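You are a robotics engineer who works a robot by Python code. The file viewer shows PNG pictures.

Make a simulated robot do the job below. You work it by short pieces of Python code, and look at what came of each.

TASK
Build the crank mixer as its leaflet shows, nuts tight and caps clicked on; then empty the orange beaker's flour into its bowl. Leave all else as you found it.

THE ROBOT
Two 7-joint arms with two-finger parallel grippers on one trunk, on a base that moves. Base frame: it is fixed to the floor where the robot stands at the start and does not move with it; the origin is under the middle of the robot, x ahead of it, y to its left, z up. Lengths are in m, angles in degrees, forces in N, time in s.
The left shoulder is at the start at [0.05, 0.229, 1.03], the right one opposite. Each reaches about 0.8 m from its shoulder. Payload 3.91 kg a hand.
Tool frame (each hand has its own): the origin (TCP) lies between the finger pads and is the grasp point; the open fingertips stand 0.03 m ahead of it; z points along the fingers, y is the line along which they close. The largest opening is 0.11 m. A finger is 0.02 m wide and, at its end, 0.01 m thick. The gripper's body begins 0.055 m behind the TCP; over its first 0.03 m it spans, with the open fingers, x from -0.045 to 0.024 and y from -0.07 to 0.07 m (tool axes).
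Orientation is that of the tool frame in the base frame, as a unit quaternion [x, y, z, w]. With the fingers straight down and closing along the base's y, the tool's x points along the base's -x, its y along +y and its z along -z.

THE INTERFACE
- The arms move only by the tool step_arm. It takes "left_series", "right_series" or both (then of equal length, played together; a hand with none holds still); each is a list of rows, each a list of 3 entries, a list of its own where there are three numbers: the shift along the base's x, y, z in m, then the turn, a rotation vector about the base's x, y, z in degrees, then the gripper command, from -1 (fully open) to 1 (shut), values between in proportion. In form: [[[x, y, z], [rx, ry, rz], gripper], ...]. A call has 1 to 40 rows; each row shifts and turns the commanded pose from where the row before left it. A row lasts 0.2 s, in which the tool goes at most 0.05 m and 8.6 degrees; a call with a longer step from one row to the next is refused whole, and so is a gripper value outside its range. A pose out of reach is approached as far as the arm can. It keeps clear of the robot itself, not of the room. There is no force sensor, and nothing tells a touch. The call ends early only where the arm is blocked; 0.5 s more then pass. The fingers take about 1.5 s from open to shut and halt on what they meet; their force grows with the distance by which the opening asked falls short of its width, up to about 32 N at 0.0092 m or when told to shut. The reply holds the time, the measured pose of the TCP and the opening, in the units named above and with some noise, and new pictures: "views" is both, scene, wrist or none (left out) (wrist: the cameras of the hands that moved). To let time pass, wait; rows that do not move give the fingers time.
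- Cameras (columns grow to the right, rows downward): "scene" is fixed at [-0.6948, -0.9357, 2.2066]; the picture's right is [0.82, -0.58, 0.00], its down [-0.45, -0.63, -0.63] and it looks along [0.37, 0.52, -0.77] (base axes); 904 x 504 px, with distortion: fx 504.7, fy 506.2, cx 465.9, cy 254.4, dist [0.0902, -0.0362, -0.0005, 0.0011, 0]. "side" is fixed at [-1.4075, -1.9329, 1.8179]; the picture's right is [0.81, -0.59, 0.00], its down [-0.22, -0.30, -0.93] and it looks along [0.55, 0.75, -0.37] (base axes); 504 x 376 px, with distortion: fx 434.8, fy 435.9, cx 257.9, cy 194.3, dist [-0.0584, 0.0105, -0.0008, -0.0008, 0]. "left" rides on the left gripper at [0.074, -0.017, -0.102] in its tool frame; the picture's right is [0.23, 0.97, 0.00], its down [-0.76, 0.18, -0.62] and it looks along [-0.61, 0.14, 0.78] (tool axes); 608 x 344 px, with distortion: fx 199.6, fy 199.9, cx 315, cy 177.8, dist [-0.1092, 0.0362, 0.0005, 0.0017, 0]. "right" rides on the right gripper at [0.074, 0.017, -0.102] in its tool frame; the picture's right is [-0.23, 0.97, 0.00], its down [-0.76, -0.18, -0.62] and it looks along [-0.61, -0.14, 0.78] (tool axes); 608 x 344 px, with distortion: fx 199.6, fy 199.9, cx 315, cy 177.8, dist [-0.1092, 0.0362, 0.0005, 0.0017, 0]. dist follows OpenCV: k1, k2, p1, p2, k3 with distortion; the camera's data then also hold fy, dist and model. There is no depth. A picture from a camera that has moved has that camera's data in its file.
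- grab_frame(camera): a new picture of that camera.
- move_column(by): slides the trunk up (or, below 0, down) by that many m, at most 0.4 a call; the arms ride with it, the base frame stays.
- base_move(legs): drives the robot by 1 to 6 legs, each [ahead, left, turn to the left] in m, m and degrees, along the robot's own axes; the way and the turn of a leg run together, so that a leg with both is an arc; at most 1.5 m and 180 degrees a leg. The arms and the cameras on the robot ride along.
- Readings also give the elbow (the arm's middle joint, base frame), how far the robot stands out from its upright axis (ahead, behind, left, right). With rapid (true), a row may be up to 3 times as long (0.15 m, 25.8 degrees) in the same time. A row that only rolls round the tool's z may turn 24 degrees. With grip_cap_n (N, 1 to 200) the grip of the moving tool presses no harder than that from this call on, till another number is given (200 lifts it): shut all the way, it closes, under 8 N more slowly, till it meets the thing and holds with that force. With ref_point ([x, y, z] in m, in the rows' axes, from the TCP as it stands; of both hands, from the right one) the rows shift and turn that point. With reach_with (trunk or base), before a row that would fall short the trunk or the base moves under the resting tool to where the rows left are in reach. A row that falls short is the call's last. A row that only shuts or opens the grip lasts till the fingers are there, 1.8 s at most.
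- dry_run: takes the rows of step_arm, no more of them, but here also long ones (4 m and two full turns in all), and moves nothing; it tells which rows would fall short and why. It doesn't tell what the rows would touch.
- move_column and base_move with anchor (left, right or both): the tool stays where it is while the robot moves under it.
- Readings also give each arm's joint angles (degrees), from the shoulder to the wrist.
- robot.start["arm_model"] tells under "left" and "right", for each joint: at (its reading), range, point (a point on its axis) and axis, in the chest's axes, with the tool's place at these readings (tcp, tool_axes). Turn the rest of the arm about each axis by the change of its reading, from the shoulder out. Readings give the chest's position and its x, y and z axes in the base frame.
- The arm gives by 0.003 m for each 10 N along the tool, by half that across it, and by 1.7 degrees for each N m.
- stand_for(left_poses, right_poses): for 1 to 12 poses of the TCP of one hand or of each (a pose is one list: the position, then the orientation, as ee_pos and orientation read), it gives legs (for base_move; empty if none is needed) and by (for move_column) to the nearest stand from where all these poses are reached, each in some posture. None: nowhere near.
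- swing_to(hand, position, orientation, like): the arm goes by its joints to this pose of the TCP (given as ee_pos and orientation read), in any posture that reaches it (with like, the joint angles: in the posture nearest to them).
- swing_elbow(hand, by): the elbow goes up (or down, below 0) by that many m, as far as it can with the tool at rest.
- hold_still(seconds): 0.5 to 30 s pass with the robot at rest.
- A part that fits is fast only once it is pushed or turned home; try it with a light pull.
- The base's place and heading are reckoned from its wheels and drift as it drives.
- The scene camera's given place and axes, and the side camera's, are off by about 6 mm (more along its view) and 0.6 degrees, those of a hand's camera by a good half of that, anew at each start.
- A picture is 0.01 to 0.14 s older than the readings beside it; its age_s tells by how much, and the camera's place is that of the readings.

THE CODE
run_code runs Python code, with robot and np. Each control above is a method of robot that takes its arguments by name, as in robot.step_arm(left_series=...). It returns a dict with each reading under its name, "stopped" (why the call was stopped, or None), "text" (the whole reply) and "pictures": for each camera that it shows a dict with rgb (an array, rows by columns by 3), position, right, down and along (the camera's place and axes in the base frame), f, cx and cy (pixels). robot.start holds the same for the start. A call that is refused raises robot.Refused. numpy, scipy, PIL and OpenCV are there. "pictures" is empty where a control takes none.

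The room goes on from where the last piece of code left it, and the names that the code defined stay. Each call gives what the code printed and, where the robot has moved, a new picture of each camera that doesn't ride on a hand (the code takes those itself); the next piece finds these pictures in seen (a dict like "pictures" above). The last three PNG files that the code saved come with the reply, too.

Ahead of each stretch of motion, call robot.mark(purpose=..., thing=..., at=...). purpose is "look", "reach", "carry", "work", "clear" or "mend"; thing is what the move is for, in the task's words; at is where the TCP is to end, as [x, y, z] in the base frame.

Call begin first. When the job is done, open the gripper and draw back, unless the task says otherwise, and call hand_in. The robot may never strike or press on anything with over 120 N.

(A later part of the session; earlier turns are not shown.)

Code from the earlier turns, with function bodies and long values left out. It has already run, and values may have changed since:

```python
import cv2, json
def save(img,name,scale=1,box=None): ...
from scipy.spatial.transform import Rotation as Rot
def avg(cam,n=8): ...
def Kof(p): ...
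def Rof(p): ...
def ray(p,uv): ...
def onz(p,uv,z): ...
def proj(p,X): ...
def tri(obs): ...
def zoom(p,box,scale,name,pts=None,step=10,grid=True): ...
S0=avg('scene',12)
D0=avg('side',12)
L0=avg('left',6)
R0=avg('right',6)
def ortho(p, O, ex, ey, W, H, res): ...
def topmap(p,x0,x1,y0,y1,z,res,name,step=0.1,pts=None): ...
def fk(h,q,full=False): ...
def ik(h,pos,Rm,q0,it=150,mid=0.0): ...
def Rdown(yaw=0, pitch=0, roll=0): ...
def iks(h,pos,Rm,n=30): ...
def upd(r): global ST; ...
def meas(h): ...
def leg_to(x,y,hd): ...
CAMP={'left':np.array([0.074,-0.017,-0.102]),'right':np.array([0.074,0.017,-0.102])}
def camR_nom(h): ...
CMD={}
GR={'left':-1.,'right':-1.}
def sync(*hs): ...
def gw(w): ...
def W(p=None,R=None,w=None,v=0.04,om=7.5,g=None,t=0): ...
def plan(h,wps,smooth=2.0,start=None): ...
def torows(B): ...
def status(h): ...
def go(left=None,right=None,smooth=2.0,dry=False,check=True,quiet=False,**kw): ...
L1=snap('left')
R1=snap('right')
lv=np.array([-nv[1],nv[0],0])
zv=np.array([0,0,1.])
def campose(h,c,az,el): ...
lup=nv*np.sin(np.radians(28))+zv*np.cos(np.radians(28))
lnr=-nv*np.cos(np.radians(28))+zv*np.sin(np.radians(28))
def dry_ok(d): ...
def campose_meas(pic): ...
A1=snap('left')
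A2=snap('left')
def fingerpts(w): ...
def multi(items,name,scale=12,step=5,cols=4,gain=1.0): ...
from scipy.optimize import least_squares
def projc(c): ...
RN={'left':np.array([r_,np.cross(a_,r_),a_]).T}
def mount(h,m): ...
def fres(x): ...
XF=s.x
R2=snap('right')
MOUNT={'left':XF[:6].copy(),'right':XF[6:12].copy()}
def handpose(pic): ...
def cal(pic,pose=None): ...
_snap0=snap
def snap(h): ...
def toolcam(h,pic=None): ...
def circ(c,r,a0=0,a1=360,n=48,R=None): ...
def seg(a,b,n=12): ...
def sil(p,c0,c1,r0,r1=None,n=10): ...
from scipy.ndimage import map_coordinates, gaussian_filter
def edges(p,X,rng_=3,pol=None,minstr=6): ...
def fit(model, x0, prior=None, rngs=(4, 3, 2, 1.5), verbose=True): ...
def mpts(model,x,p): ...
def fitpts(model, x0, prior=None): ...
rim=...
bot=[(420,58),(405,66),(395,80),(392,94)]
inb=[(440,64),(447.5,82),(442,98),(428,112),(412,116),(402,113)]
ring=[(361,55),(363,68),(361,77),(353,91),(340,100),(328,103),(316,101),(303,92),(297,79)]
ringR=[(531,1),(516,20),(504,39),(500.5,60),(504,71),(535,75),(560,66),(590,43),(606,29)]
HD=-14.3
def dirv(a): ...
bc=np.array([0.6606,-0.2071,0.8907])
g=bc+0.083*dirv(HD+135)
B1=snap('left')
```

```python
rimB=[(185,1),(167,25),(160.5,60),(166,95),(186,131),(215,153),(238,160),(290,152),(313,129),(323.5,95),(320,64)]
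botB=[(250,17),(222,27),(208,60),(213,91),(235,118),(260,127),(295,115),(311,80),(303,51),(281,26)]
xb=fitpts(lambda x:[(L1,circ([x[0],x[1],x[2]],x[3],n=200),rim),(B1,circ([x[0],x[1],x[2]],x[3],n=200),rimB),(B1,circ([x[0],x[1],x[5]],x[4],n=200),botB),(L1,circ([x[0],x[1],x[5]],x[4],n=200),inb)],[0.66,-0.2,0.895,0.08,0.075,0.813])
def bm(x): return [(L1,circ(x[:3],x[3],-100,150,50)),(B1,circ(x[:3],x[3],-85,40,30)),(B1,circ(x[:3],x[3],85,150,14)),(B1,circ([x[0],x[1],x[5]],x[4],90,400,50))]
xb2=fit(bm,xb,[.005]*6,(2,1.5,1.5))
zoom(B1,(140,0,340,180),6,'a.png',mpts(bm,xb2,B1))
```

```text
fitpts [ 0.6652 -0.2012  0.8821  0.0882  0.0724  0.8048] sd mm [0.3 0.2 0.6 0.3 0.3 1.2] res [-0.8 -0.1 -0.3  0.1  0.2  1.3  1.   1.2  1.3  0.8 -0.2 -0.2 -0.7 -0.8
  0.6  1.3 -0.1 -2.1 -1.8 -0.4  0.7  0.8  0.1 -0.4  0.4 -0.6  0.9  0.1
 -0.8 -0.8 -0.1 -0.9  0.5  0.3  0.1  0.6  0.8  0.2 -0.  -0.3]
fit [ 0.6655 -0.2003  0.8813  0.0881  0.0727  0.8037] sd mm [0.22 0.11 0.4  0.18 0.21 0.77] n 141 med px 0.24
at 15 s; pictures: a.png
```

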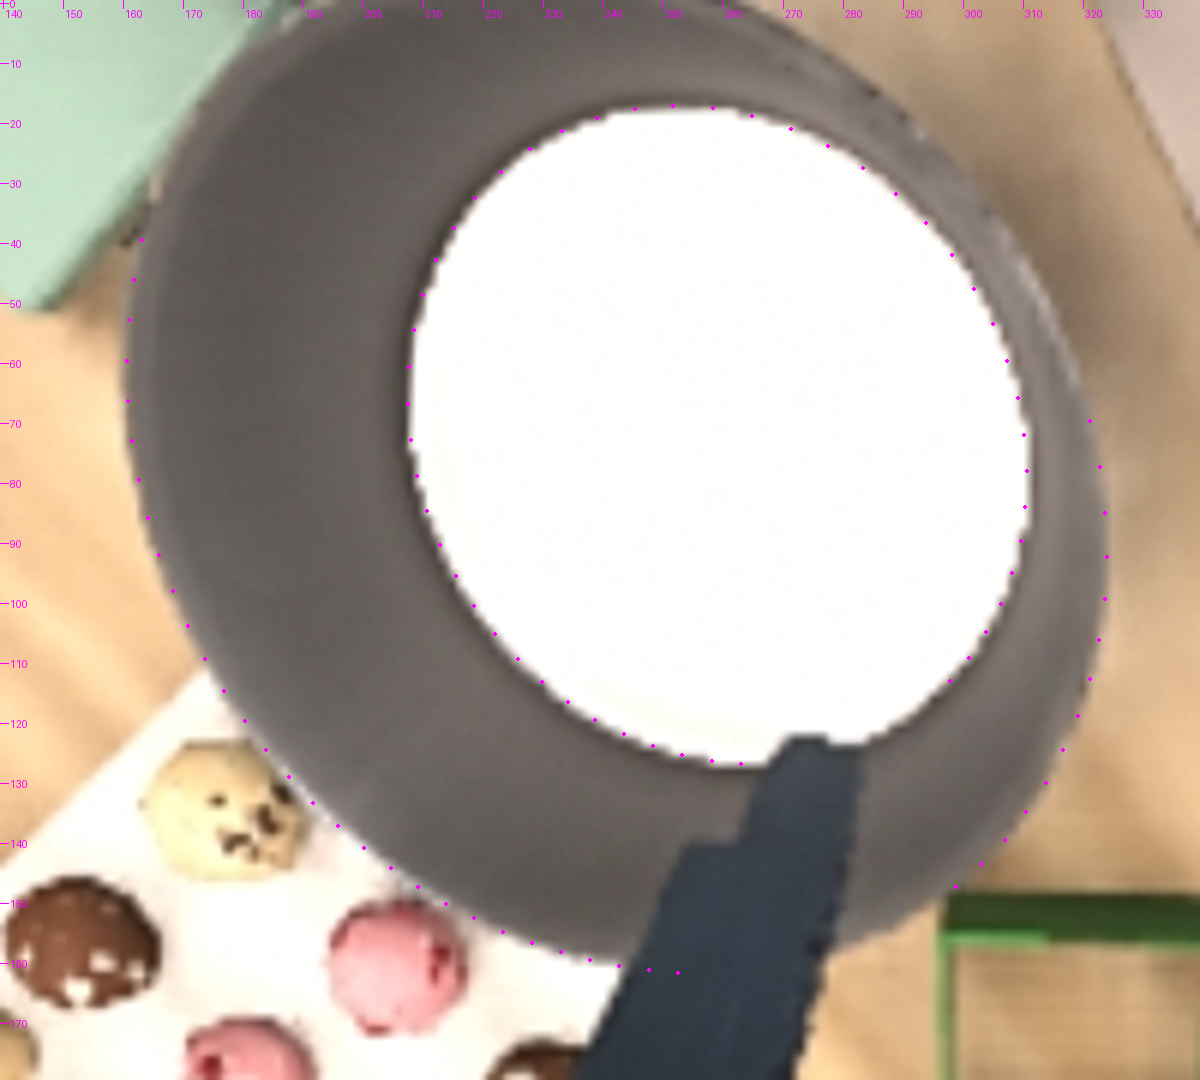

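```python
multi([(B1,(135,38,165,63)),(B1,(68,62,98,87)),(B1,(100,118,130,143)),(B1,(88,174,118,199)),(L1,(353,104,383,129)),(L1,(334,130,364,155)),(L1,(343,150,373,175)),(L1,(345,194,375,219))],'a.png',12)
multi([(B1,(286,140,356,200)),(L1,(445,80,515,140))],'b.png',10)
```

```text
at 15 s; pictures: a.png, b.png
```

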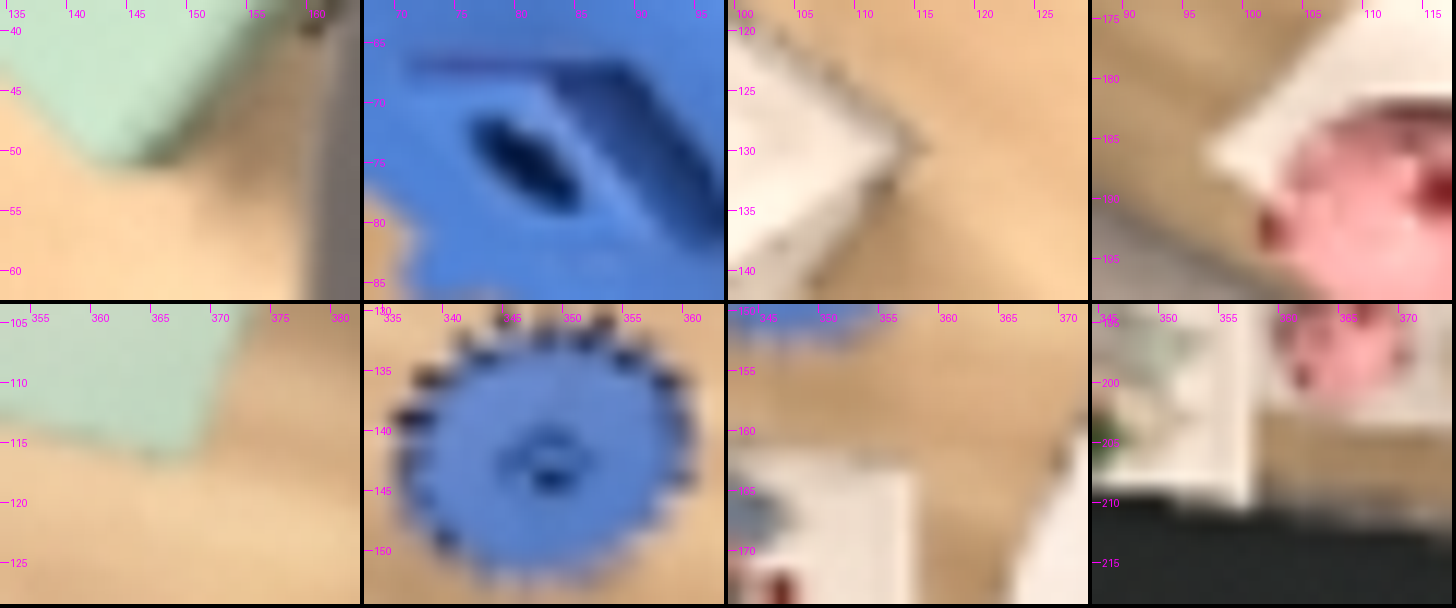

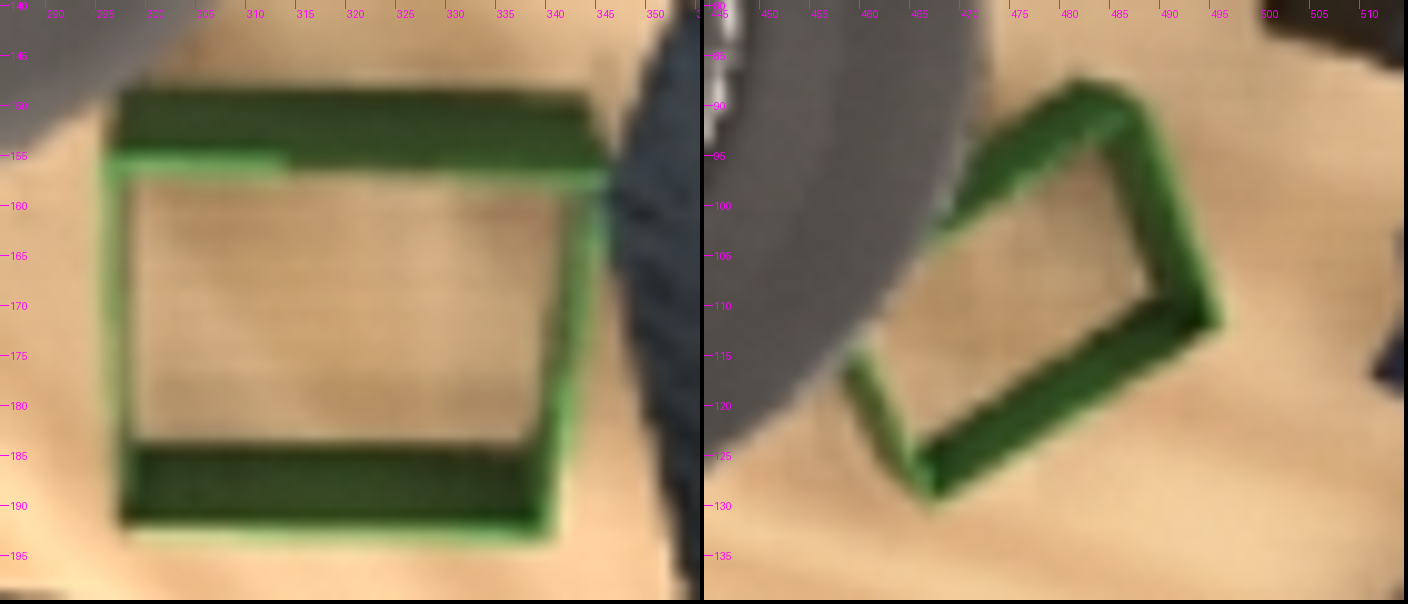

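```python
T={'basecorner':[(B1,(143.3,52.5)),(L1,(368.2,116.8))],'bgearbore':[(B1,(81,75.2)),(L1,(349,143.8))],'leafBL':[(B1,(113.7,129.8)),(L1,(358,163.3))],
'g1':[(B1,(297,193.6)),(L1,(467,130.8))],'g2':[(B1,(340.8,194.3)),(L1,(496.5,112))],'g3 table':[(B1,(343,148.8)),(L1,(481.3,87.2))],'g4 table':[(B1,(337.7,183.7)),(L1,(489,108.7))]}
for k,v in T.items(): print(k,tri(v))
```

```text
basecorner (array([ 0.7382, -0.3351,  0.8101]), [array([ 0.4, -1.1]), array([0.1, 0.5])])
bgearbore (array([ 0.8203, -0.3843,  0.8177]), [array([ 0.3, -1.7]), array([0.2, 0.7])])
leafBL (array([ 0.9032, -0.346 ,  0.8016]), [array([ 0.2, -0.8]), array([0.2, 0.4])])
g1 (array([ 0.7788, -0.0297,  0.8216]), [array([ 0. , -1.1]), array([0.5, 0.6])])
g2 (array([0.7196, 0.0296, 0.8254]), [array([-0. , -1.2]), array([0.6, 0.6])])
g3 table (array([ 0.6604, -0.0254,  0.7955]), [array([ 0.5, -0.8]), array([-0. ,  0.6])])
g4 table (array([0.7181, 0.0227, 0.8023]), [array([ 0.1, -0.8]), array([0.3, 0.5])])
at 15 s; pictures: none, as the robot has not moved
```

```python
def gmask(pic):
    h=pic['hand']; m=np.ones((344,608),np.uint8); tc=toolcam(h); w=pic['w']
    body=np.array([(0,344),(20,344),(128,238),(114,212),(135,172),(165,168),(470,218),(500,270),(560,344)],float)
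    if h=='right': body[:,0]=636-body[:,0]; body[:,1]+=4
    cv2.fillPoly(m,[body.astype(np.int32)],0)
    for s in(1,-1):
        for (z0,z1,th) in((-0.055,0.008,0.023),(0.0,0.033,0.013)):
            X=np.array([[x,s*y,z] for x in(-0.012,0.012) for y in(w/2-0.001,w/2+th) for z in(z0,z1)])
            cv2.fillConvexPoly(m,cv2.convexHull(proj(tc,X).astype(np.int32)),0)
    return m>0
for nm,p,h in(('L0',L0,'left'),('R0',R0,'right')):
    p['hand']=h;p['tcp']=(np.array(robot.start[h+'_ee_pos']),Rot.from_quat(robot.start[h+'_orientation']).as_matrix());p['w']=0.11;p['base']=[0,0,0];p['id']=nm;cal(p)
for p in(L0,R0,L1,R1,A1,A2,B1): p['mask']=gmask(p)
def norm_(g):
    g=g.astype(np.float32); m=cv2.GaussianBlur(g,(0,0),8); s=np.sqrt(cv2.GaussianBlur((g-m)**2,(0,0),12))+8
    return np.clip(128+45*(g-m)/s,0,255).astype(np.uint8)
def orth2(p,O,ex,ey,Wd,H,res):
    im=ortho(p,O,ex,ey,Wd,H,res); q=dict(p); mm=p['mask'].astype(np.uint8)*255; mm[:2]=0;mm[-2:]=0;mm[:,:2]=0;mm[:,-2:]=0; q['rgb']=mm
    return im,ortho(q,O,ex,ey,Wd,H,res)>200
def automatch(p1,p2,O,ex,ey,Wd,H,res,win=25,nmax=60,blur=1.5,thr=0.85,sr=20):
    (a,ma),(b,mb)=orth2(p1,O,ex,ey,Wd,H,res),orth2(p2,O,ex,ey,Wd,H,res)
    A=cv2.GaussianBlur(a.astype(np.float32),(0,0),blur);B=cv2.GaussianBlur(b.astype(np.float32),(0,0),blur)
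    m=cv2.erode((ma&mb).astype(np.uint8),np.ones((win+8,win+8),np.uint8),borderValue=0)
    pts=cv2.goodFeaturesToTrack(A.mean(2),nmax,0.02,win*0.6,mask=m,blockSize=9); out=[]
    if pts is None: return out
    hw=win//2
    for x,y in pts.reshape(-1,2).astype(int):
        x0,y0=max(x-hw-sr,0),max(y-hw-sr,0)
        c=cv2.matchTemplate(B[y0:y+hw+sr+1,x0:x+hw+sr+1],A[y-hw:y+hw+1,x-hw:x+hw+1],cv2.TM_CCOEFF_NORMED)
        j,i=np.unravel_index(c.argmax(),c.shape)
        if c[j,i]<thr or j in(0,c.shape[0]-1) or i in(0,c.shape[1]-1): continue
        gx=(c[j,i+1]-c[j,i-1])/2;gy=(c[j+1,i]-c[j-1,i])/2
        Hh=np.array([[c[j,i+1]-2*c[j,i]+c[j,i-1],(c[j+1,i+1]+c[j-1,i-1]-c[j+1,i-1]-c[j-1,i+1])/4],[0,c[j+1,i]-2*c[j,i]+c[j-1,i]]]);Hh[1,0]=Hh[0,1]
        ev=np.linalg.eigvalsh(-Hh)
        if ev[0]<0.15*ev[1]: continue
        d=-np.linalg.solve(Hh,[gx,gy]); x2,y2=x0+i+hw+d[0],y0+j+hw+d[1]
        f=lambda x,y:np.array(O)+(x+.5)*res*np.array(ex)+(y+.5)*res*np.array(ey)
        out.append([(p1,proj(p1,f(x,y))),(p2,proj(p2,f(x2,y2)))])
    return out
# leaflet plane from A1/A2
LB=np.array([0.9032,-0.346,0.803])
m=automatch(A1,A2,LB+lup*0.30,-lv,-lup,0.42,0.30,0.0005,sr=30); Xs=np.array([tri(t)[0] for t in m]); print(len(m))
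print(((Xs-LB)@np.array([-lv,lup,lnr]).T*1000).round(0))
```

```text
43
[[172. 171.  -5.]
 [ 15. 176.  -1.]
 [210. 141.  -4.]
 [220. 170.  -7.]
 [ 43. 157.  -1.]
 [195. 131.  -4.]
 [173. 182.  -5.]
 [368. 129.  -8.]
 [140. 168.  -4.]
 [229. 170.  -6.]
 [206. 130.  -4.]
 [135. 132.  -2.]
 [216. 147.  -5.]
 [ 15. 168.  -0.]
 [202. 137.  -5.]
 [381. 135.  -8.]
 [140. 142.  -3.]
 [ 49. 147.  -1.]
 [240. 170.  -6.]
 [170. 132.  -2.]
 [216. 131.  -4.]
 [428. 133. -17.]
 [403. 148.  -9.]
 [ 37. 140.   0.]
 [ 14. 139.   0.]
 [ 66. 133.  -0.]
 [ 28. 148.  -1.]
 [ 58. 137.  -1.]
 [149. 176.  -4.]
 [163. 175.  -5.]
 [ 76. 135.  -1.]
 [249. 167.  -7.]
 [ 22. 139.   1.]
 [396. 139.  -9.]
 [155. 170.  -4.]
 [179. 132.  -3.]
 [134. 146.  -3.]
 [402. 133.  -9.]
 [  9. 164.  -0.]
 [387. 140.  -9.]
 [162. 165.  -4.]
 [ 10. 185.  -1.]
 [389. 128.  -8.]]
at 15 s; pictures: none, as the robot has not moved
```

```python
def planefit(Xs,ex0):
    ok=np.ones(len(Xs),bool)
    for i in range(4):
        c=Xs[ok].mean(0); n=np.linalg.svd(Xs[ok]-c)[2][2]; d=(Xs-c)@n; ok=np.abs(d)<max(0.002,2*np.median(np.abs(d)))
    if n[2]<0:n=-n
    ex=np.cross(zv,n);ex/=np.linalg.norm(ex); ex*=np.sign(ex@ex0); return c,n,ex,np.cross(n,ex)
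c,n_,ex,up_=planefit(Xs,-lv); print(c,n_,ex,up_)
O=LB-n_*((LB-c)@n_)+up_*0.31-ex*0.005
TR=list(T.values())
TR+=[[(L1,(269.3,94.9)),(R1,(464.3,95.6))],[(L1,(271.7,68)),(R1,(547.3,49.5))]]
pics=[A1,A2,L1,R1,B1]
for i in range(len(pics)):
    for j in range(i+1,len(pics)):
        fine=(i,j)==(0,1)
        m=automatch(pics[i],pics[j],O,ex,-up_,0.43,0.31,0.0005 if fine else 0.001,win=25 if fine else 27,blur=1.5 if fine else 2,nmax=30,sr=10,thr=0.88)
        print(pics[i]['id'],pics[j]['id'],len(m),np.round(np.median([np.abs(np.array(tri(t)[1])).max() for t in m]),2) if m else '')
        TR+=m
from scipy.sparse import lil_matrix
def BA(tracks,sp=0.0007,sr=0.1,px=0.35,apply=True,standref=None):
    ps=[]
    for t in tracks:
        for p,uv in t:
            if not any(p is q for q in ps): ps.append(p)
    for p in ps:
        if 'pose0' not in p: p['pose0']=handpose(p)
    stands=[]
    for p in ps:
        if not any(np.linalg.norm(np.array(p['base'][:2])-s[:2])<0.02 and abs(p['base'][2]-s[2])<1 for s in stands): stands.append(np.array(p['base']))
    sidx=[[k for k,s in enumerate(stands) if np.linalg.norm(np.array(p['base'][:2])-s[:2])<0.02 and abs(p['base'][2]-s[2])<1][0] for p in ps]
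    pi=np.array([[k for k,q in enumerate(ps) if q is p][0] for t in tracks for p,uv in t]); ti=np.array([k for k,t in enumerate(tracks) for _ in t]); uv=np.array([uv for t in tracks for p,uv in t],float)
    X0=np.array([tri(t)[0] for t in tracks]); nf=len(XF); npz=len(ps); ns=len(stands); nc=nf+6*npz+3*ns
    def cams(x):
        C=[];Rs=[];poses=[]
        for k,p in enumerate(ps):
            d=x[nf+6*k:nf+6*k+6]; s=x[nf+6*npz+3*sidx[k]:][:3]; hp,hR=p['pose0']
            hp=hp+d[:3];hR=Rot.from_rotvec(d[3:]).as_matrix()@hR; poses.append((hp,hR))
            Rz=Rot.from_rotvec([0,0,s[2]]).as_matrix(); b=np.r_[stands[sidx[k]][:2],0]
            hp=Rz@(hp-b)+b+[s[0],s[1],0];hR=Rz@hR
            t,Rc=mount(p['hand'],x[:6] if p['hand']=='left' else x[6:12]); C.append(hp+hR@t);Rs.append(hR@Rc)
        return np.array(C),np.array(Rs),poses
    def rep(x,X):
        C,Rs,_=cams(x); return ((projc(np.einsum('ni,nij->nj',X[ti]-C[pi],Rs[pi]))-uv)/px)
    def pri(x):
        d=x[nf:nf+6*npz].reshape(-1,6); s=x[nf+6*npz:].reshape(-1,3); w=np.tile([0.02,0.02,0.02],(ns,1)); w[0]=1e-5
        return np.r_[fres(x[:nf]),(d[:,:3]/sp).ravel(),(d[:,3:]/np.radians(sr)).ravel(),(s/w).ravel()]
    x=np.r_[XF,np.zeros(nc-nf)];X=X0.copy()
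    for it in range(12):
        r=rep(x,X); w=1/np.sqrt(1+(r**2).sum(1)/4); w2=np.repeat(w,2)
        Jc=np.array([((rep(x+1e-6*np.eye(nc)[k],X)-r)/1e-6).ravel() for k in range(nc)]).T*w2[:,None]
        Jp=np.stack([((rep(x,X+1e-6*np.eye(3)[k])-r)/1e-6) for k in range(3)],-1)*w[:,None,None]
        r0=pri(x); J0=np.array([(pri(x+1e-6*np.eye(nc)[k])-r0)/1e-6 for k in range(nc)]).T
        rw=(r*w[:,None]); Hc=Jc.T@Jc+J0.T@J0; gc=Jc.T@rw.ravel()+J0.T@r0; Jc3=Jc.reshape(-1,2,nc); keep=[]
        for k in range(len(X)):
            i=np.where(ti==k)[0]; jp=Jp[i].reshape(-1,3); jc=Jc3[i].reshape(-1,nc); Vi=np.linalg.inv(jp.T@jp+1e2*np.eye(3)); Wm=jc.T@jp; gp=jp.T@rw[i].ravel()
            Hc-=Wm@Vi@Wm.T; gc-=Wm@Vi@gp; keep.append((Vi,Wm,gp))
        dx=-np.linalg.solve(Hc,gc); x+=dx
        for k,(Vi,Wm,gp) in enumerate(keep): X[k]-=Vi@(gp+Wm.T@dx)
    sd=np.sqrt(np.diag(np.linalg.inv(Hc))); r=rep(x,X)*px
    for i,h in enumerate(('left','right')): print(h,(x[6*i:6*i+3]*1000).round(2),np.degrees(x[6*i+3:6*i+6]).round(2),'sd',(sd[6*i:6*i+3]*1000).round(2),np.degrees(sd[6*i+3:6*i+6]).round(2))
    print('geom',(x[12:15]*1000).round(2),'finger chi',np.round((fres(x[:nf])**2).sum(),1),'med px',np.median(np.linalg.norm(r,axis=1)).round(2))
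    for k,p in enumerate(ps): d=x[nf+6*k:nf+6*k+6]; print(' pic',p['id'],p['hand'],(pi==k).sum(),(d[:3]*1000).round(1),np.degrees(d[3:]).round(2),'med',np.median(np.linalg.norm(r[pi==k],axis=1)).round(2))
    print('stands',[(s.round(3),x[nf+6*npz+3*k:][:3].round(4)) for k,s in enumerate(stands)])
    if apply:
        MOUNT['left']=x[:6].copy();MOUNT['right']=x[6:12].copy()
        for p,po in zip(ps,cams(x)[2]): cal(p,po)
    return X,r
X,r=BA(TR)
print(X[:9]); print(r[:18].round(1).tolist())
```

```text
[ 0.9332 -0.5308  0.9336] [-0.8435  0.1845  0.5044] [-0.2136 -0.9769  0.    ] [ 0.4928 -0.1078  0.8634]
2 3 30 0.2
2 0 0 
2 1 19 1.0
2 5 0 
3 0 29 1.6
3 1 28 0.65
3 5 1 0.7
0 1 20 0.05
0 5 2 1.1
1 5 2 0.3
left [-3.18 -1.25 -0.29] [-0.37 -0.2  -0.02] sd [0.41 0.3  0.77] [0.08 0.12 0.08]
right [-1.14 -0.57  0.44] [-0.04 -0.1   0.07] sd [0.42 0.27 0.78] [0.08 0.13 0.09]
geom [-0.58  0.66 -0.1 ] finger chi 16.2 med px 0.05
 pic 5 left 12 [-0.4 -0.3 -0.1] [-0.06 -0.    0.01] med 0.07
 pic 0 left 60 [0.4 0.6 0.3] [ 0.12 -0.09  0.01] med 0.07
 pic 1 right 71 [ 0.3 -0.2 -0.2] [-0.05  0.04 -0.04] med 0.06
 pic 2 left 49 [ 0.5 -0.1  0.5] [ 0.03 -0.04 -0.03] med 0.04
 pic 3 left 88 [-0.8 -0.  -0.6] [-0.01  0.03 -0.02] med 0.03
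stands [(array([  0.26 ,  -0.366, -14.8  ]), array([-0., -0., -0.]))]
[[ 0.7379 -0.3335  0.8132]
 [ 0.8204 -0.3824  0.8204]
 [ 0.9025 -0.3444  0.804 ]
 [ 0.7782 -0.0295  0.825 ]
 [ 0.7191  0.029   0.8292]
 [ 0.6581 -0.0307  0.8066]
 [ 0.7163  0.02    0.8086]
 [ 0.6697 -0.6018  0.8119]
 [ 0.5809 -0.559   0.9388]]
[[0.0, -0.0], [0.0, 0.1], [0.1, -0.1], [0.2, 0.5], [-0.0, 0.1], [-0.1, -0.1], [0.0, -0.1], [0.1, 0.1], [0.0, -0.1], [0.1, 0.2], [0.0, -0.1], [0.0, 0.1], [-0.0, 0.1], [-0.0, -0.1], [-0.1, 0.3], [-0.0, -0.3], [0.5, -1.6], [0.0, 0.2]]
at 15 s; pictures: none, as the robot has not moved
```

```python
for p in (L0,R0,R2): cal(p)
xb2=fit(bm,xb2+[0,0,0.004,0,0,0.004],[.005]*6,(3,2,1.5,1.5))
xr=fitpts(lambda x:[(L1,circ([x[0],x[1],x[3]],x[2],n=200),ring),(R1,circ([x[0],x[1],x[3]],x[2],n=200),ringR)],[0.61,-0.44,0.08,0.815])
bcs=onz(L1,[(277.5,10),(397,42.5),(368.2,116.8),(269.3,94.9)],0.8125);print(bcs,bcs.mean(0))
print(onz(L1,[(388,96),(271.5,68)],0.939))
xo=fitpts(lambda x:[(L1,circ([xb2[0],xb2[1],0.806],x[0],n=200),bot)],[0.075])
multi([(L1,(380,45,480,140),np.vstack([proj(L1,circ([xb2[0],xb2[1],0.806],xo[0],n=40)),proj(L1,circ(xb2[:3],xb2[3],n=40))])),(D0,(340,168,385,200))],'a.png',9)
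```

```text
fit [ 0.6646 -0.2002  0.884   0.0873  0.0722  0.8059] sd mm [0.22 0.11 0.39 0.17 0.21 0.78] n 137 med px 0.24
fitpts [ 0.6133 -0.4463  0.0832  0.815 ] sd mm [0.8 0.6 0.3 1. ] res [ 0.2 -0.4 -0.   0.3  0.7  0.4  0.2 -0.1  0.9  0.1  0.6 -0.7 -0.3 -0.5
  0.9 -1.5 -0.2 -0.1]
[[ 0.4888 -0.5564  0.8125]
 [ 0.5558 -0.2877  0.8125]
 [ 0.7379 -0.3334  0.8125]
 [ 0.6688 -0.6012  0.8125]] [ 0.6128 -0.4447  0.8125]
[[ 0.642  -0.3328  0.939 ]
 [ 0.5836 -0.5607  0.939 ]]
fitpts [0.0777] sd mm [0.7] res [-0.3 -0.5  0.1  0.7]
at 15 s; pictures: a.png
```

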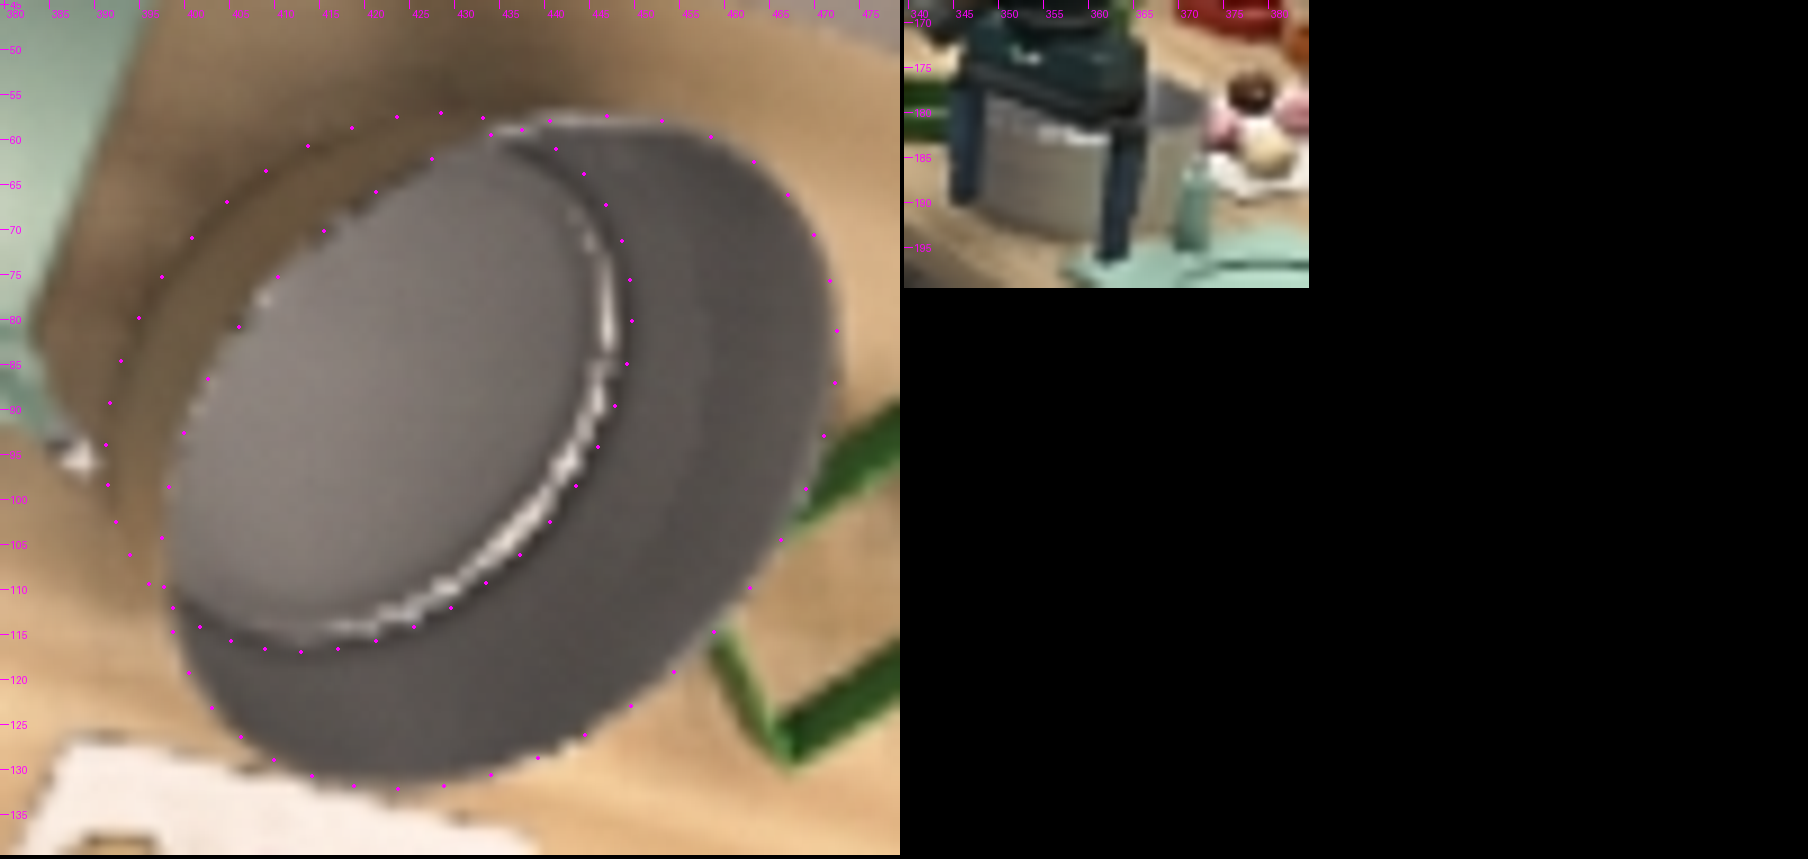

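```python
def grip(h,w=None,g=None,n=1,**kw):
    g=gw(w) if w is not None else g
    r=upd(robot.step_arm(**{h+'_series':[[[0,0,0],[0,0,0],g]]*n},**kw)); GR[h]=g; status(h); return r
bc=xb2[:3].copy()
Rg=Rdown(HD+45,0,-6.5)
off=0.085*dirv(HD+135)+np.array([0,0,-0.005])
g=bc+off
go(left=[W(g-Rg[:,2]*0.045,Rg,w=0.04,v=0.035),W(g,Rg,v=0.025)])
grip('left',g=1)
B2=snap('left')
ringc=np.array([0.613,-0.4455,0.8125])
tgt=np.array([ringc[0],ringc[1],bc[2]+0.0065])+off
robot.mark(purpose='carry',thing='bowl',at=tgt.tolist())
go(left=[W(g+[0,0,0.165],v=0.035)])
B3=snap('left')
multi([(B2,(0,0,608,240)),(B3,(0,0,608,240))],'a.png',2.4,step=20,cols=1)
```

```text
left at [ 0.6211 -0.1263  0.8778] meas-cmd mm [-0.1  0.8 -1.2] rot [0.3 0.2 0.1] w 0.0406 q [  79.   84. -116.  129. -117.   57.  -82.] t 16.7
left at [ 0.6208 -0.1271  0.8798] meas-cmd mm [-0.4 -0.   0.8] rot [-0.5 -0.6 -0.1] w 0.0042 q [  79.   84. -116.  129. -118.   56.  -82.] t 17.7
snap 6 left pose-cmd mm [ 0.4 -0.1  0.7] [-0.47 -0.54 -0.14]
left at [ 0.62   -0.1244  1.0457] meas-cmd mm [-1.2  2.7  1.7] rot [ 0.5  0.2 -0.1] w 0.0041 q [ 95.  94. -94. 139. -90.  85. -89.] t 19.5
snap 7 left pose-cmd mm [-1.1  2.8  1.4] [ 0.46  0.34 -0.06]
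at 20 s; pictures: scene, side, a.png
```

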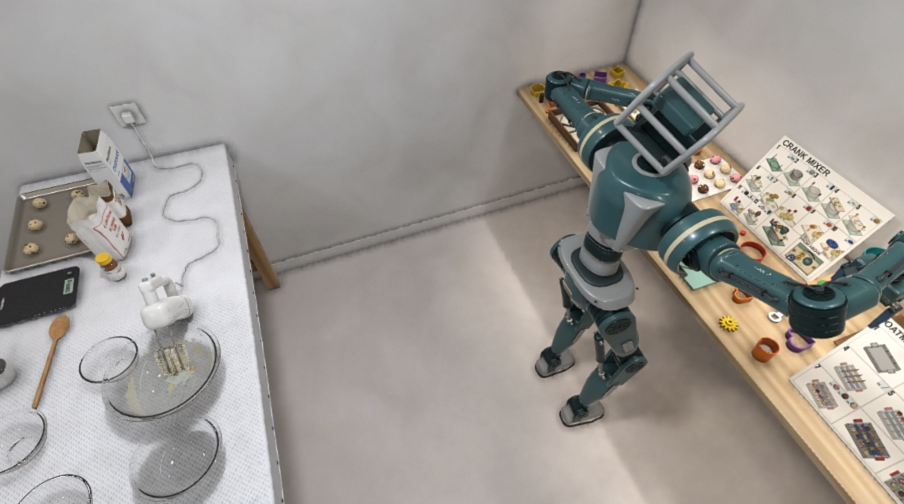

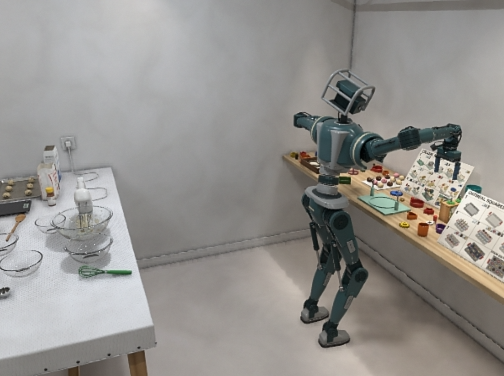

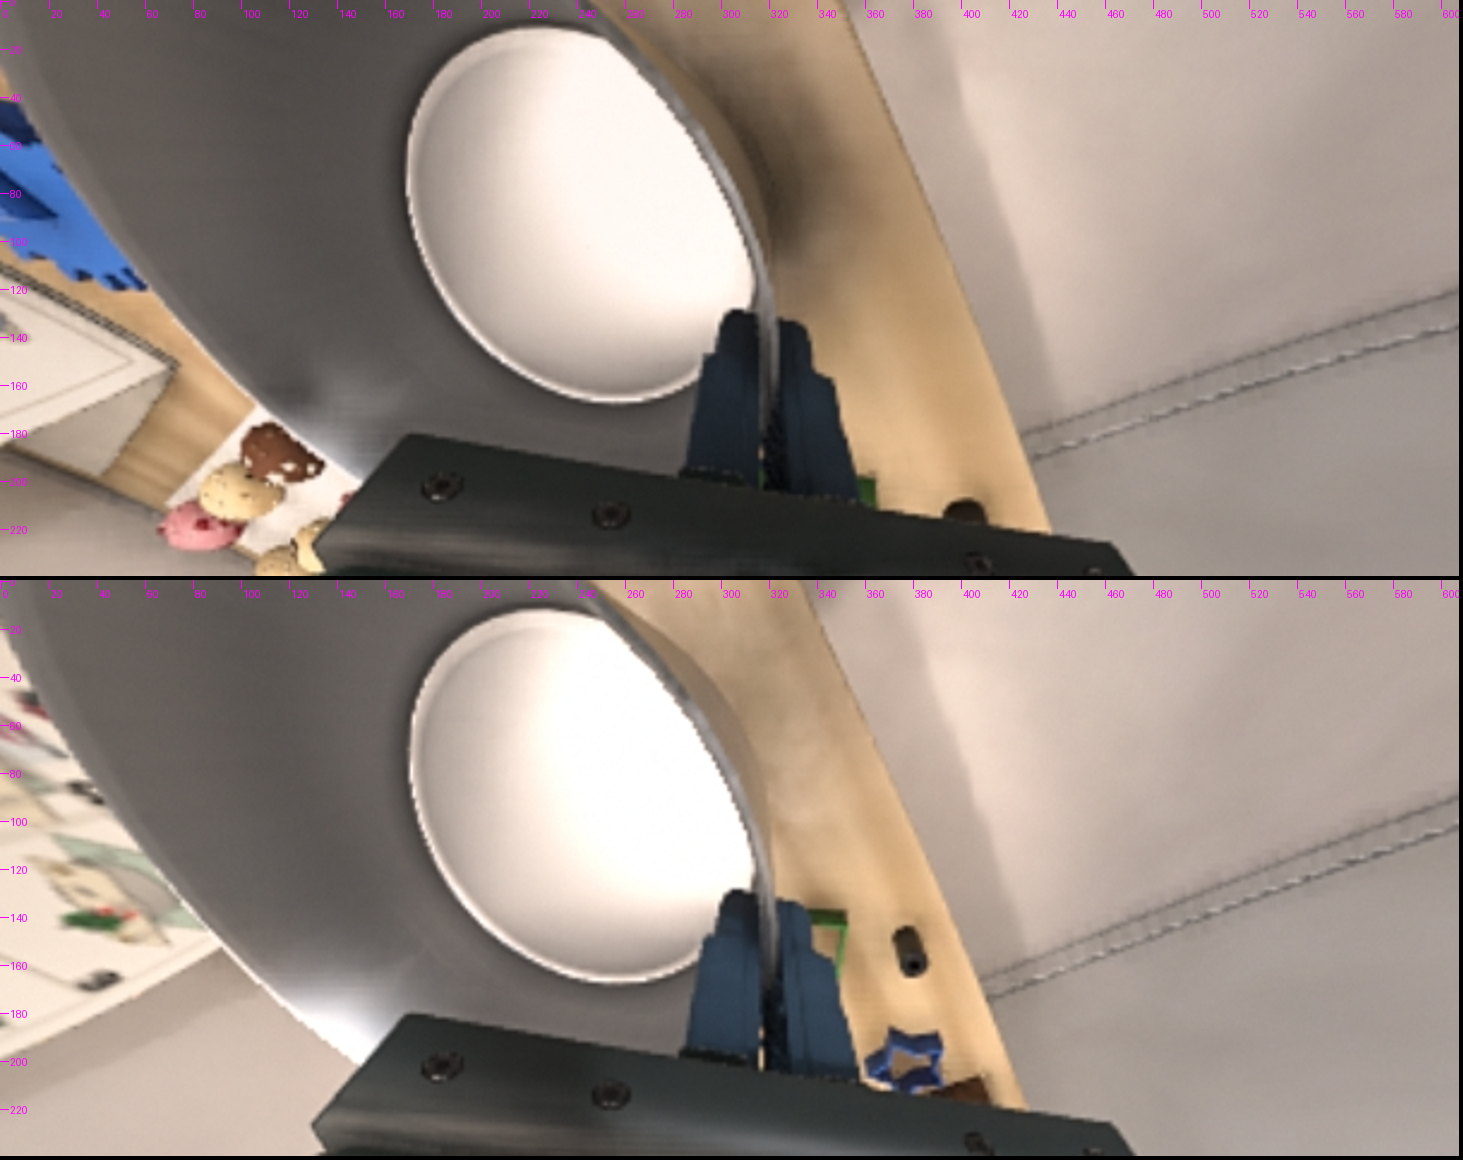

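```python
go(left=[W(tgt+[0,0,0.16],v=0.04),W(tgt+[0,0,0.14],v=0.03),W(tgt+[0,0,0.018],v=0.03)])
B4=snap('left');R3=snap('right')
zoom(B4,(0,0,608,240),2.4,'a.png',proj(B4,circ(ringc,0.083,n=90)),step=20)
zoom(R3,(455,0,608,110),8,'b.png',proj(R3,np.vstack([circ(ringc+[0,0,0.002],0.083,n=90),circ(ringc+[0,0,0.018],0.0777,n=90)])))
```

```text
left at [ 0.5704 -0.3709  0.9041] meas-cmd mm [0.8 1.5 0.6] rot [ 0.2  0.3 -0. ] w 0.0041 q [  77.   32. -108.  127. -119.   74.  -34.] t 23.4
snap 8 left pose-cmd mm [1.1 1.  0.5] [ 0.17  0.25 -0.04]
snap 9 right pose-cmd mm [ 0.9 -0.4  0.6] [-0.03 -0.04 -0.02]
at 23 s; pictures: scene, side, a.png, b.png
```

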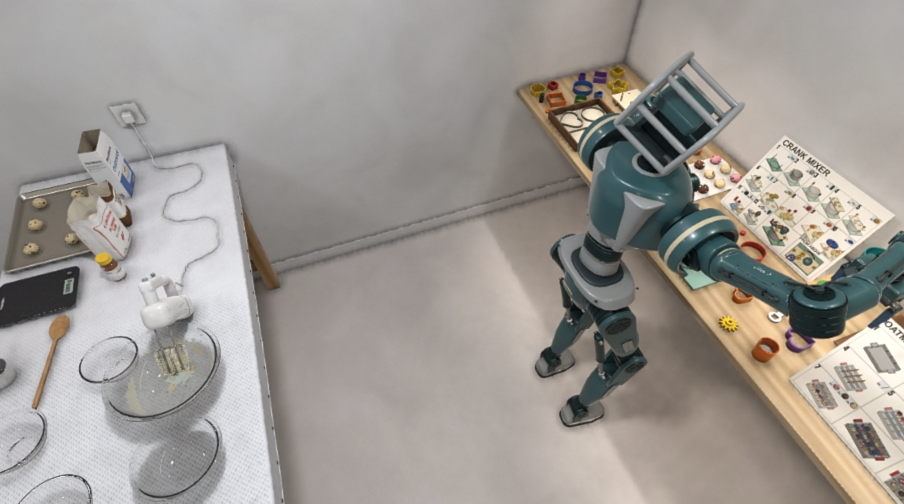

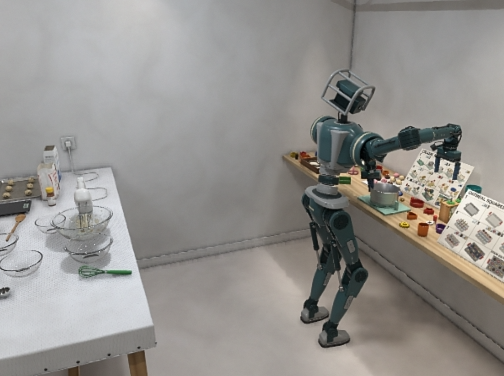

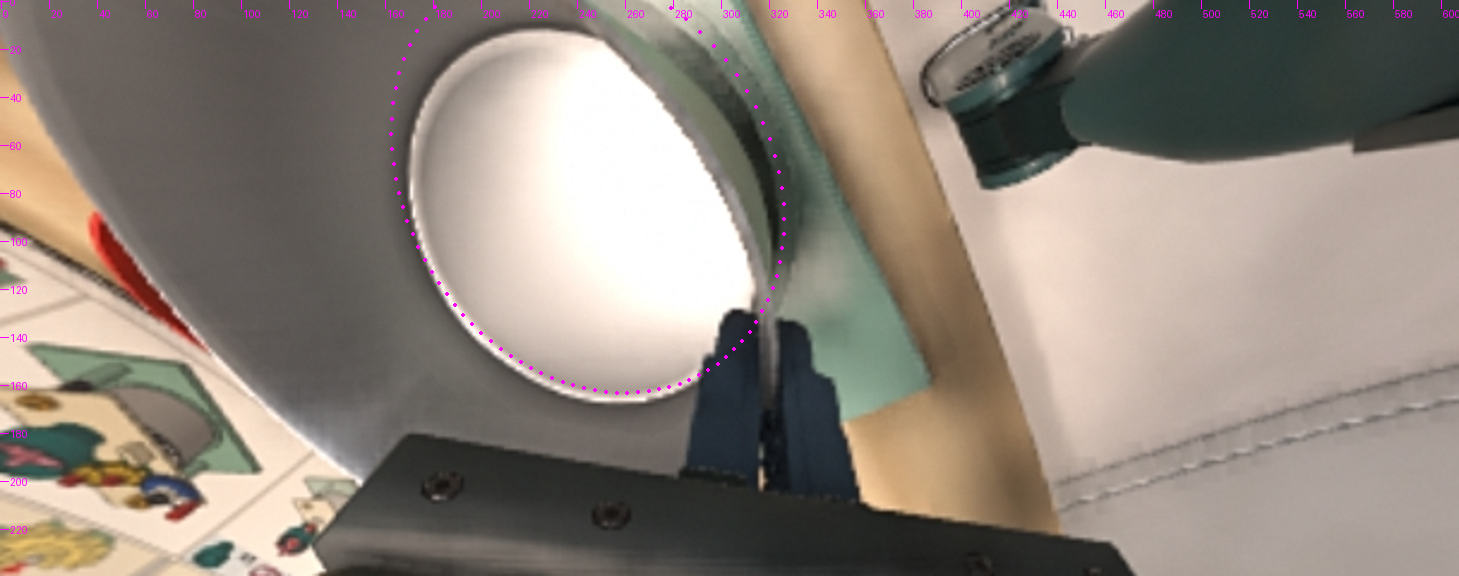

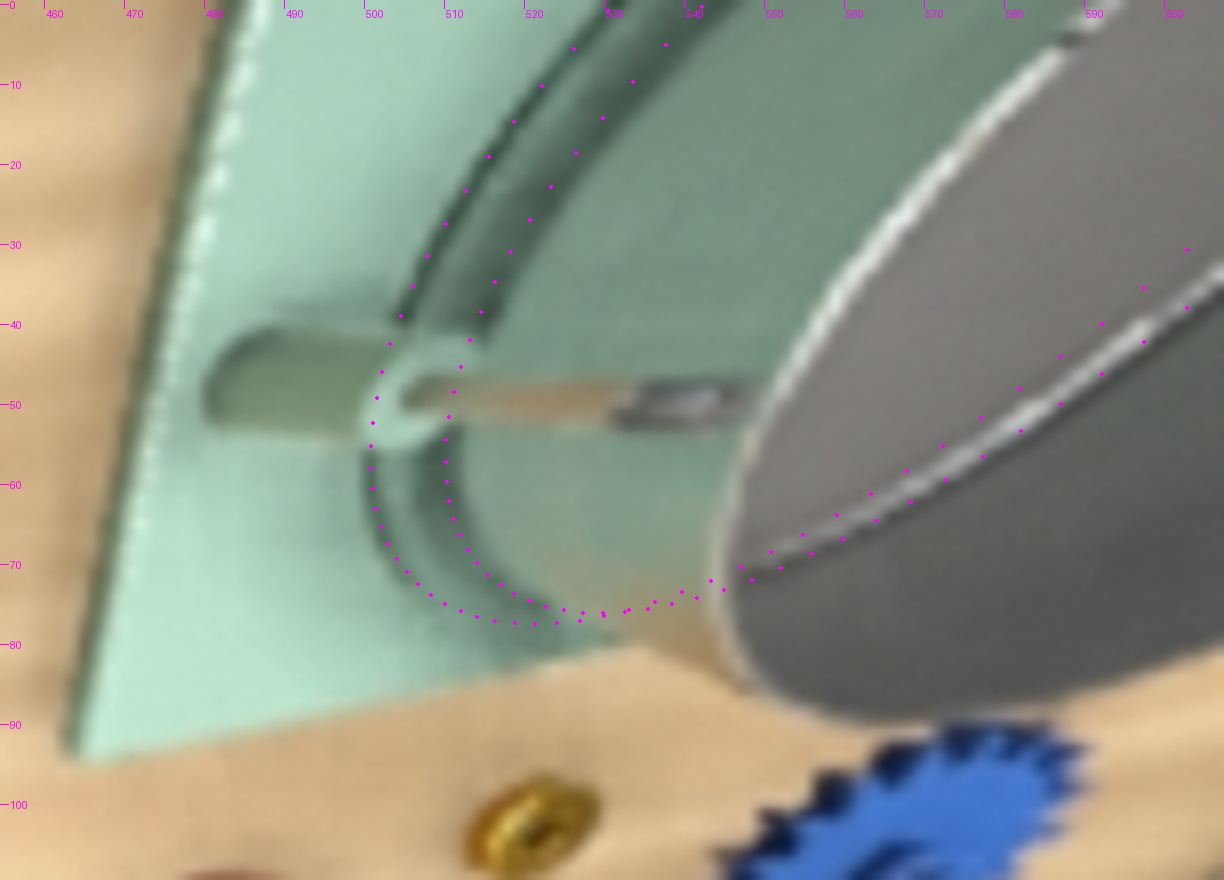

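```python
B4['mask']=gmask(B4);R3['mask']=gmask(R3)
rimR=[(590,1),(572,18),(557,36),(547,55),(543.5,71),(549,86),(565,90.5),(585,88),(606,82)]
rimL=[(2,18),(20,62),(45,108),(80,150),(115,180),(146,199),(252,3),(275,30),(298,63),(314,96),(322,125)]
botL=[(225,13),(196,22),(176,47),(171,80),(180,115),(205,147),(235,163),(258,166),(280,160)]
def Rxy(a,b): return Rot.from_rotvec([a,b,0]).as_matrix()
def mod(x):
    R=Rxy(x[3],x[4]); c=x[:3]
    return [(R3,circ(c+R@[0,0,0.078],x[5],n=200,R=R),rimR),(B4,circ(c+R@[0,0,0.078],x[5],n=200,R=R),rimL),(B4,circ(c+R@[0,0,0.003],x[6],n=200,R=R),botL)]
x=fitpts(mod,[0.613,-0.4455,0.83,0,0,0.0873,0.075],[.01,.01,.01,.05,.05,.001,.003])
print(np.degrees(x[3:5]))
zoom(B4,(270,0,400,180),6,'a.png',proj(B4,np.vstack([circ(ringc+[0,0,0.004],0.083,n=90),circ(x[:3],0.0777,n=90,R=Rxy(x[3],x[4])),[[0.5558,-0.2877,0.8125]]])))
print(onz(B4,(387,159.5),0.8125))
```

```text
fitpts [ 0.6176 -0.4401  0.829   0.0158  0.0002  0.0867  0.0681] sd mm [0.3 0.2 0.3 3.2 2.8 0.2 0.2] res [ 1.1  0.1 -0.5 -0.1 -0.2 -1.4 -0.8 -0.8 -1.2  4.7 -0.1 -5.7 -5.7 -2.8
  1.  -0.9  1.   0.9  0.1 -0.6 -4.8 -1.6  1.9  2.9  2.1  1.5  1.4  1.
  0.8]
[0.9028 0.0111]
[ 0.5558 -0.2874  0.8125]
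at 23 s; pictures: a.png
```

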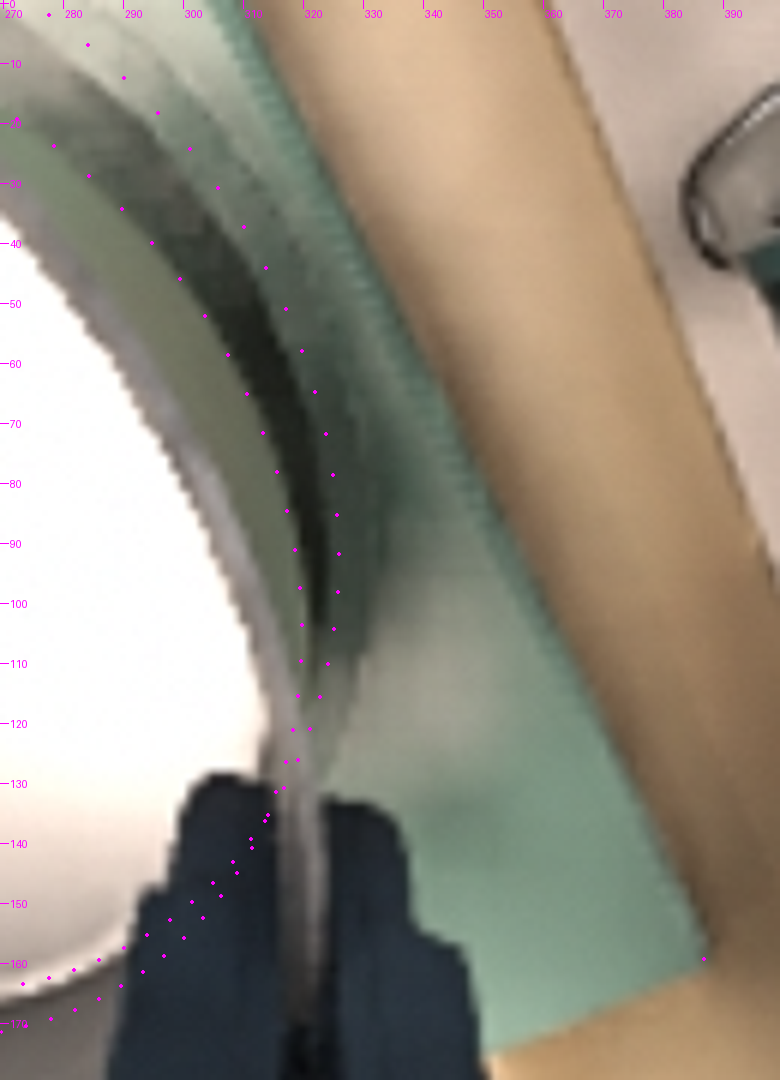

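```python
def mod(x):
    R=Rxy(x[3],x[4]); c=x[:3]; top=c+R@[0,0,0.078]
    return [(R3,circ(top,x[5],-130,40,50,R=R)),(B4,circ(top,x[5],-45,35,30,R=R)),(B4,circ(top,x[5],128,165,16,R=R)),(R3,circ(c,x[6],-150,-60,20,R=R)),(B4,circ(c,x[6],140,190,20,R=R))]
x2=fit(mod,np.r_[x[:6],0.077],[.005,.005,.005,.03,.03,.001,.002],(5,4,3,2,1.5))
print(np.degrees(x2[3:5]))
zoom(B4,(0,0,400,210),3.7,'a.png',mpts(mod,x2,B4),step=20)
zoom(R3,(455,0,608,110),8,'b.png',mpts(mod,x2,R3))
```

```text
fit [ 0.618  -0.4384  0.8275  0.0119  0.013   0.0865  0.0778] sd mm [0.3  0.29 0.23 3.14 2.83 0.13 0.2 ] n 93 med px 0.25
[0.6801 0.7432]
at 23 s; pictures: a.png, b.png
```

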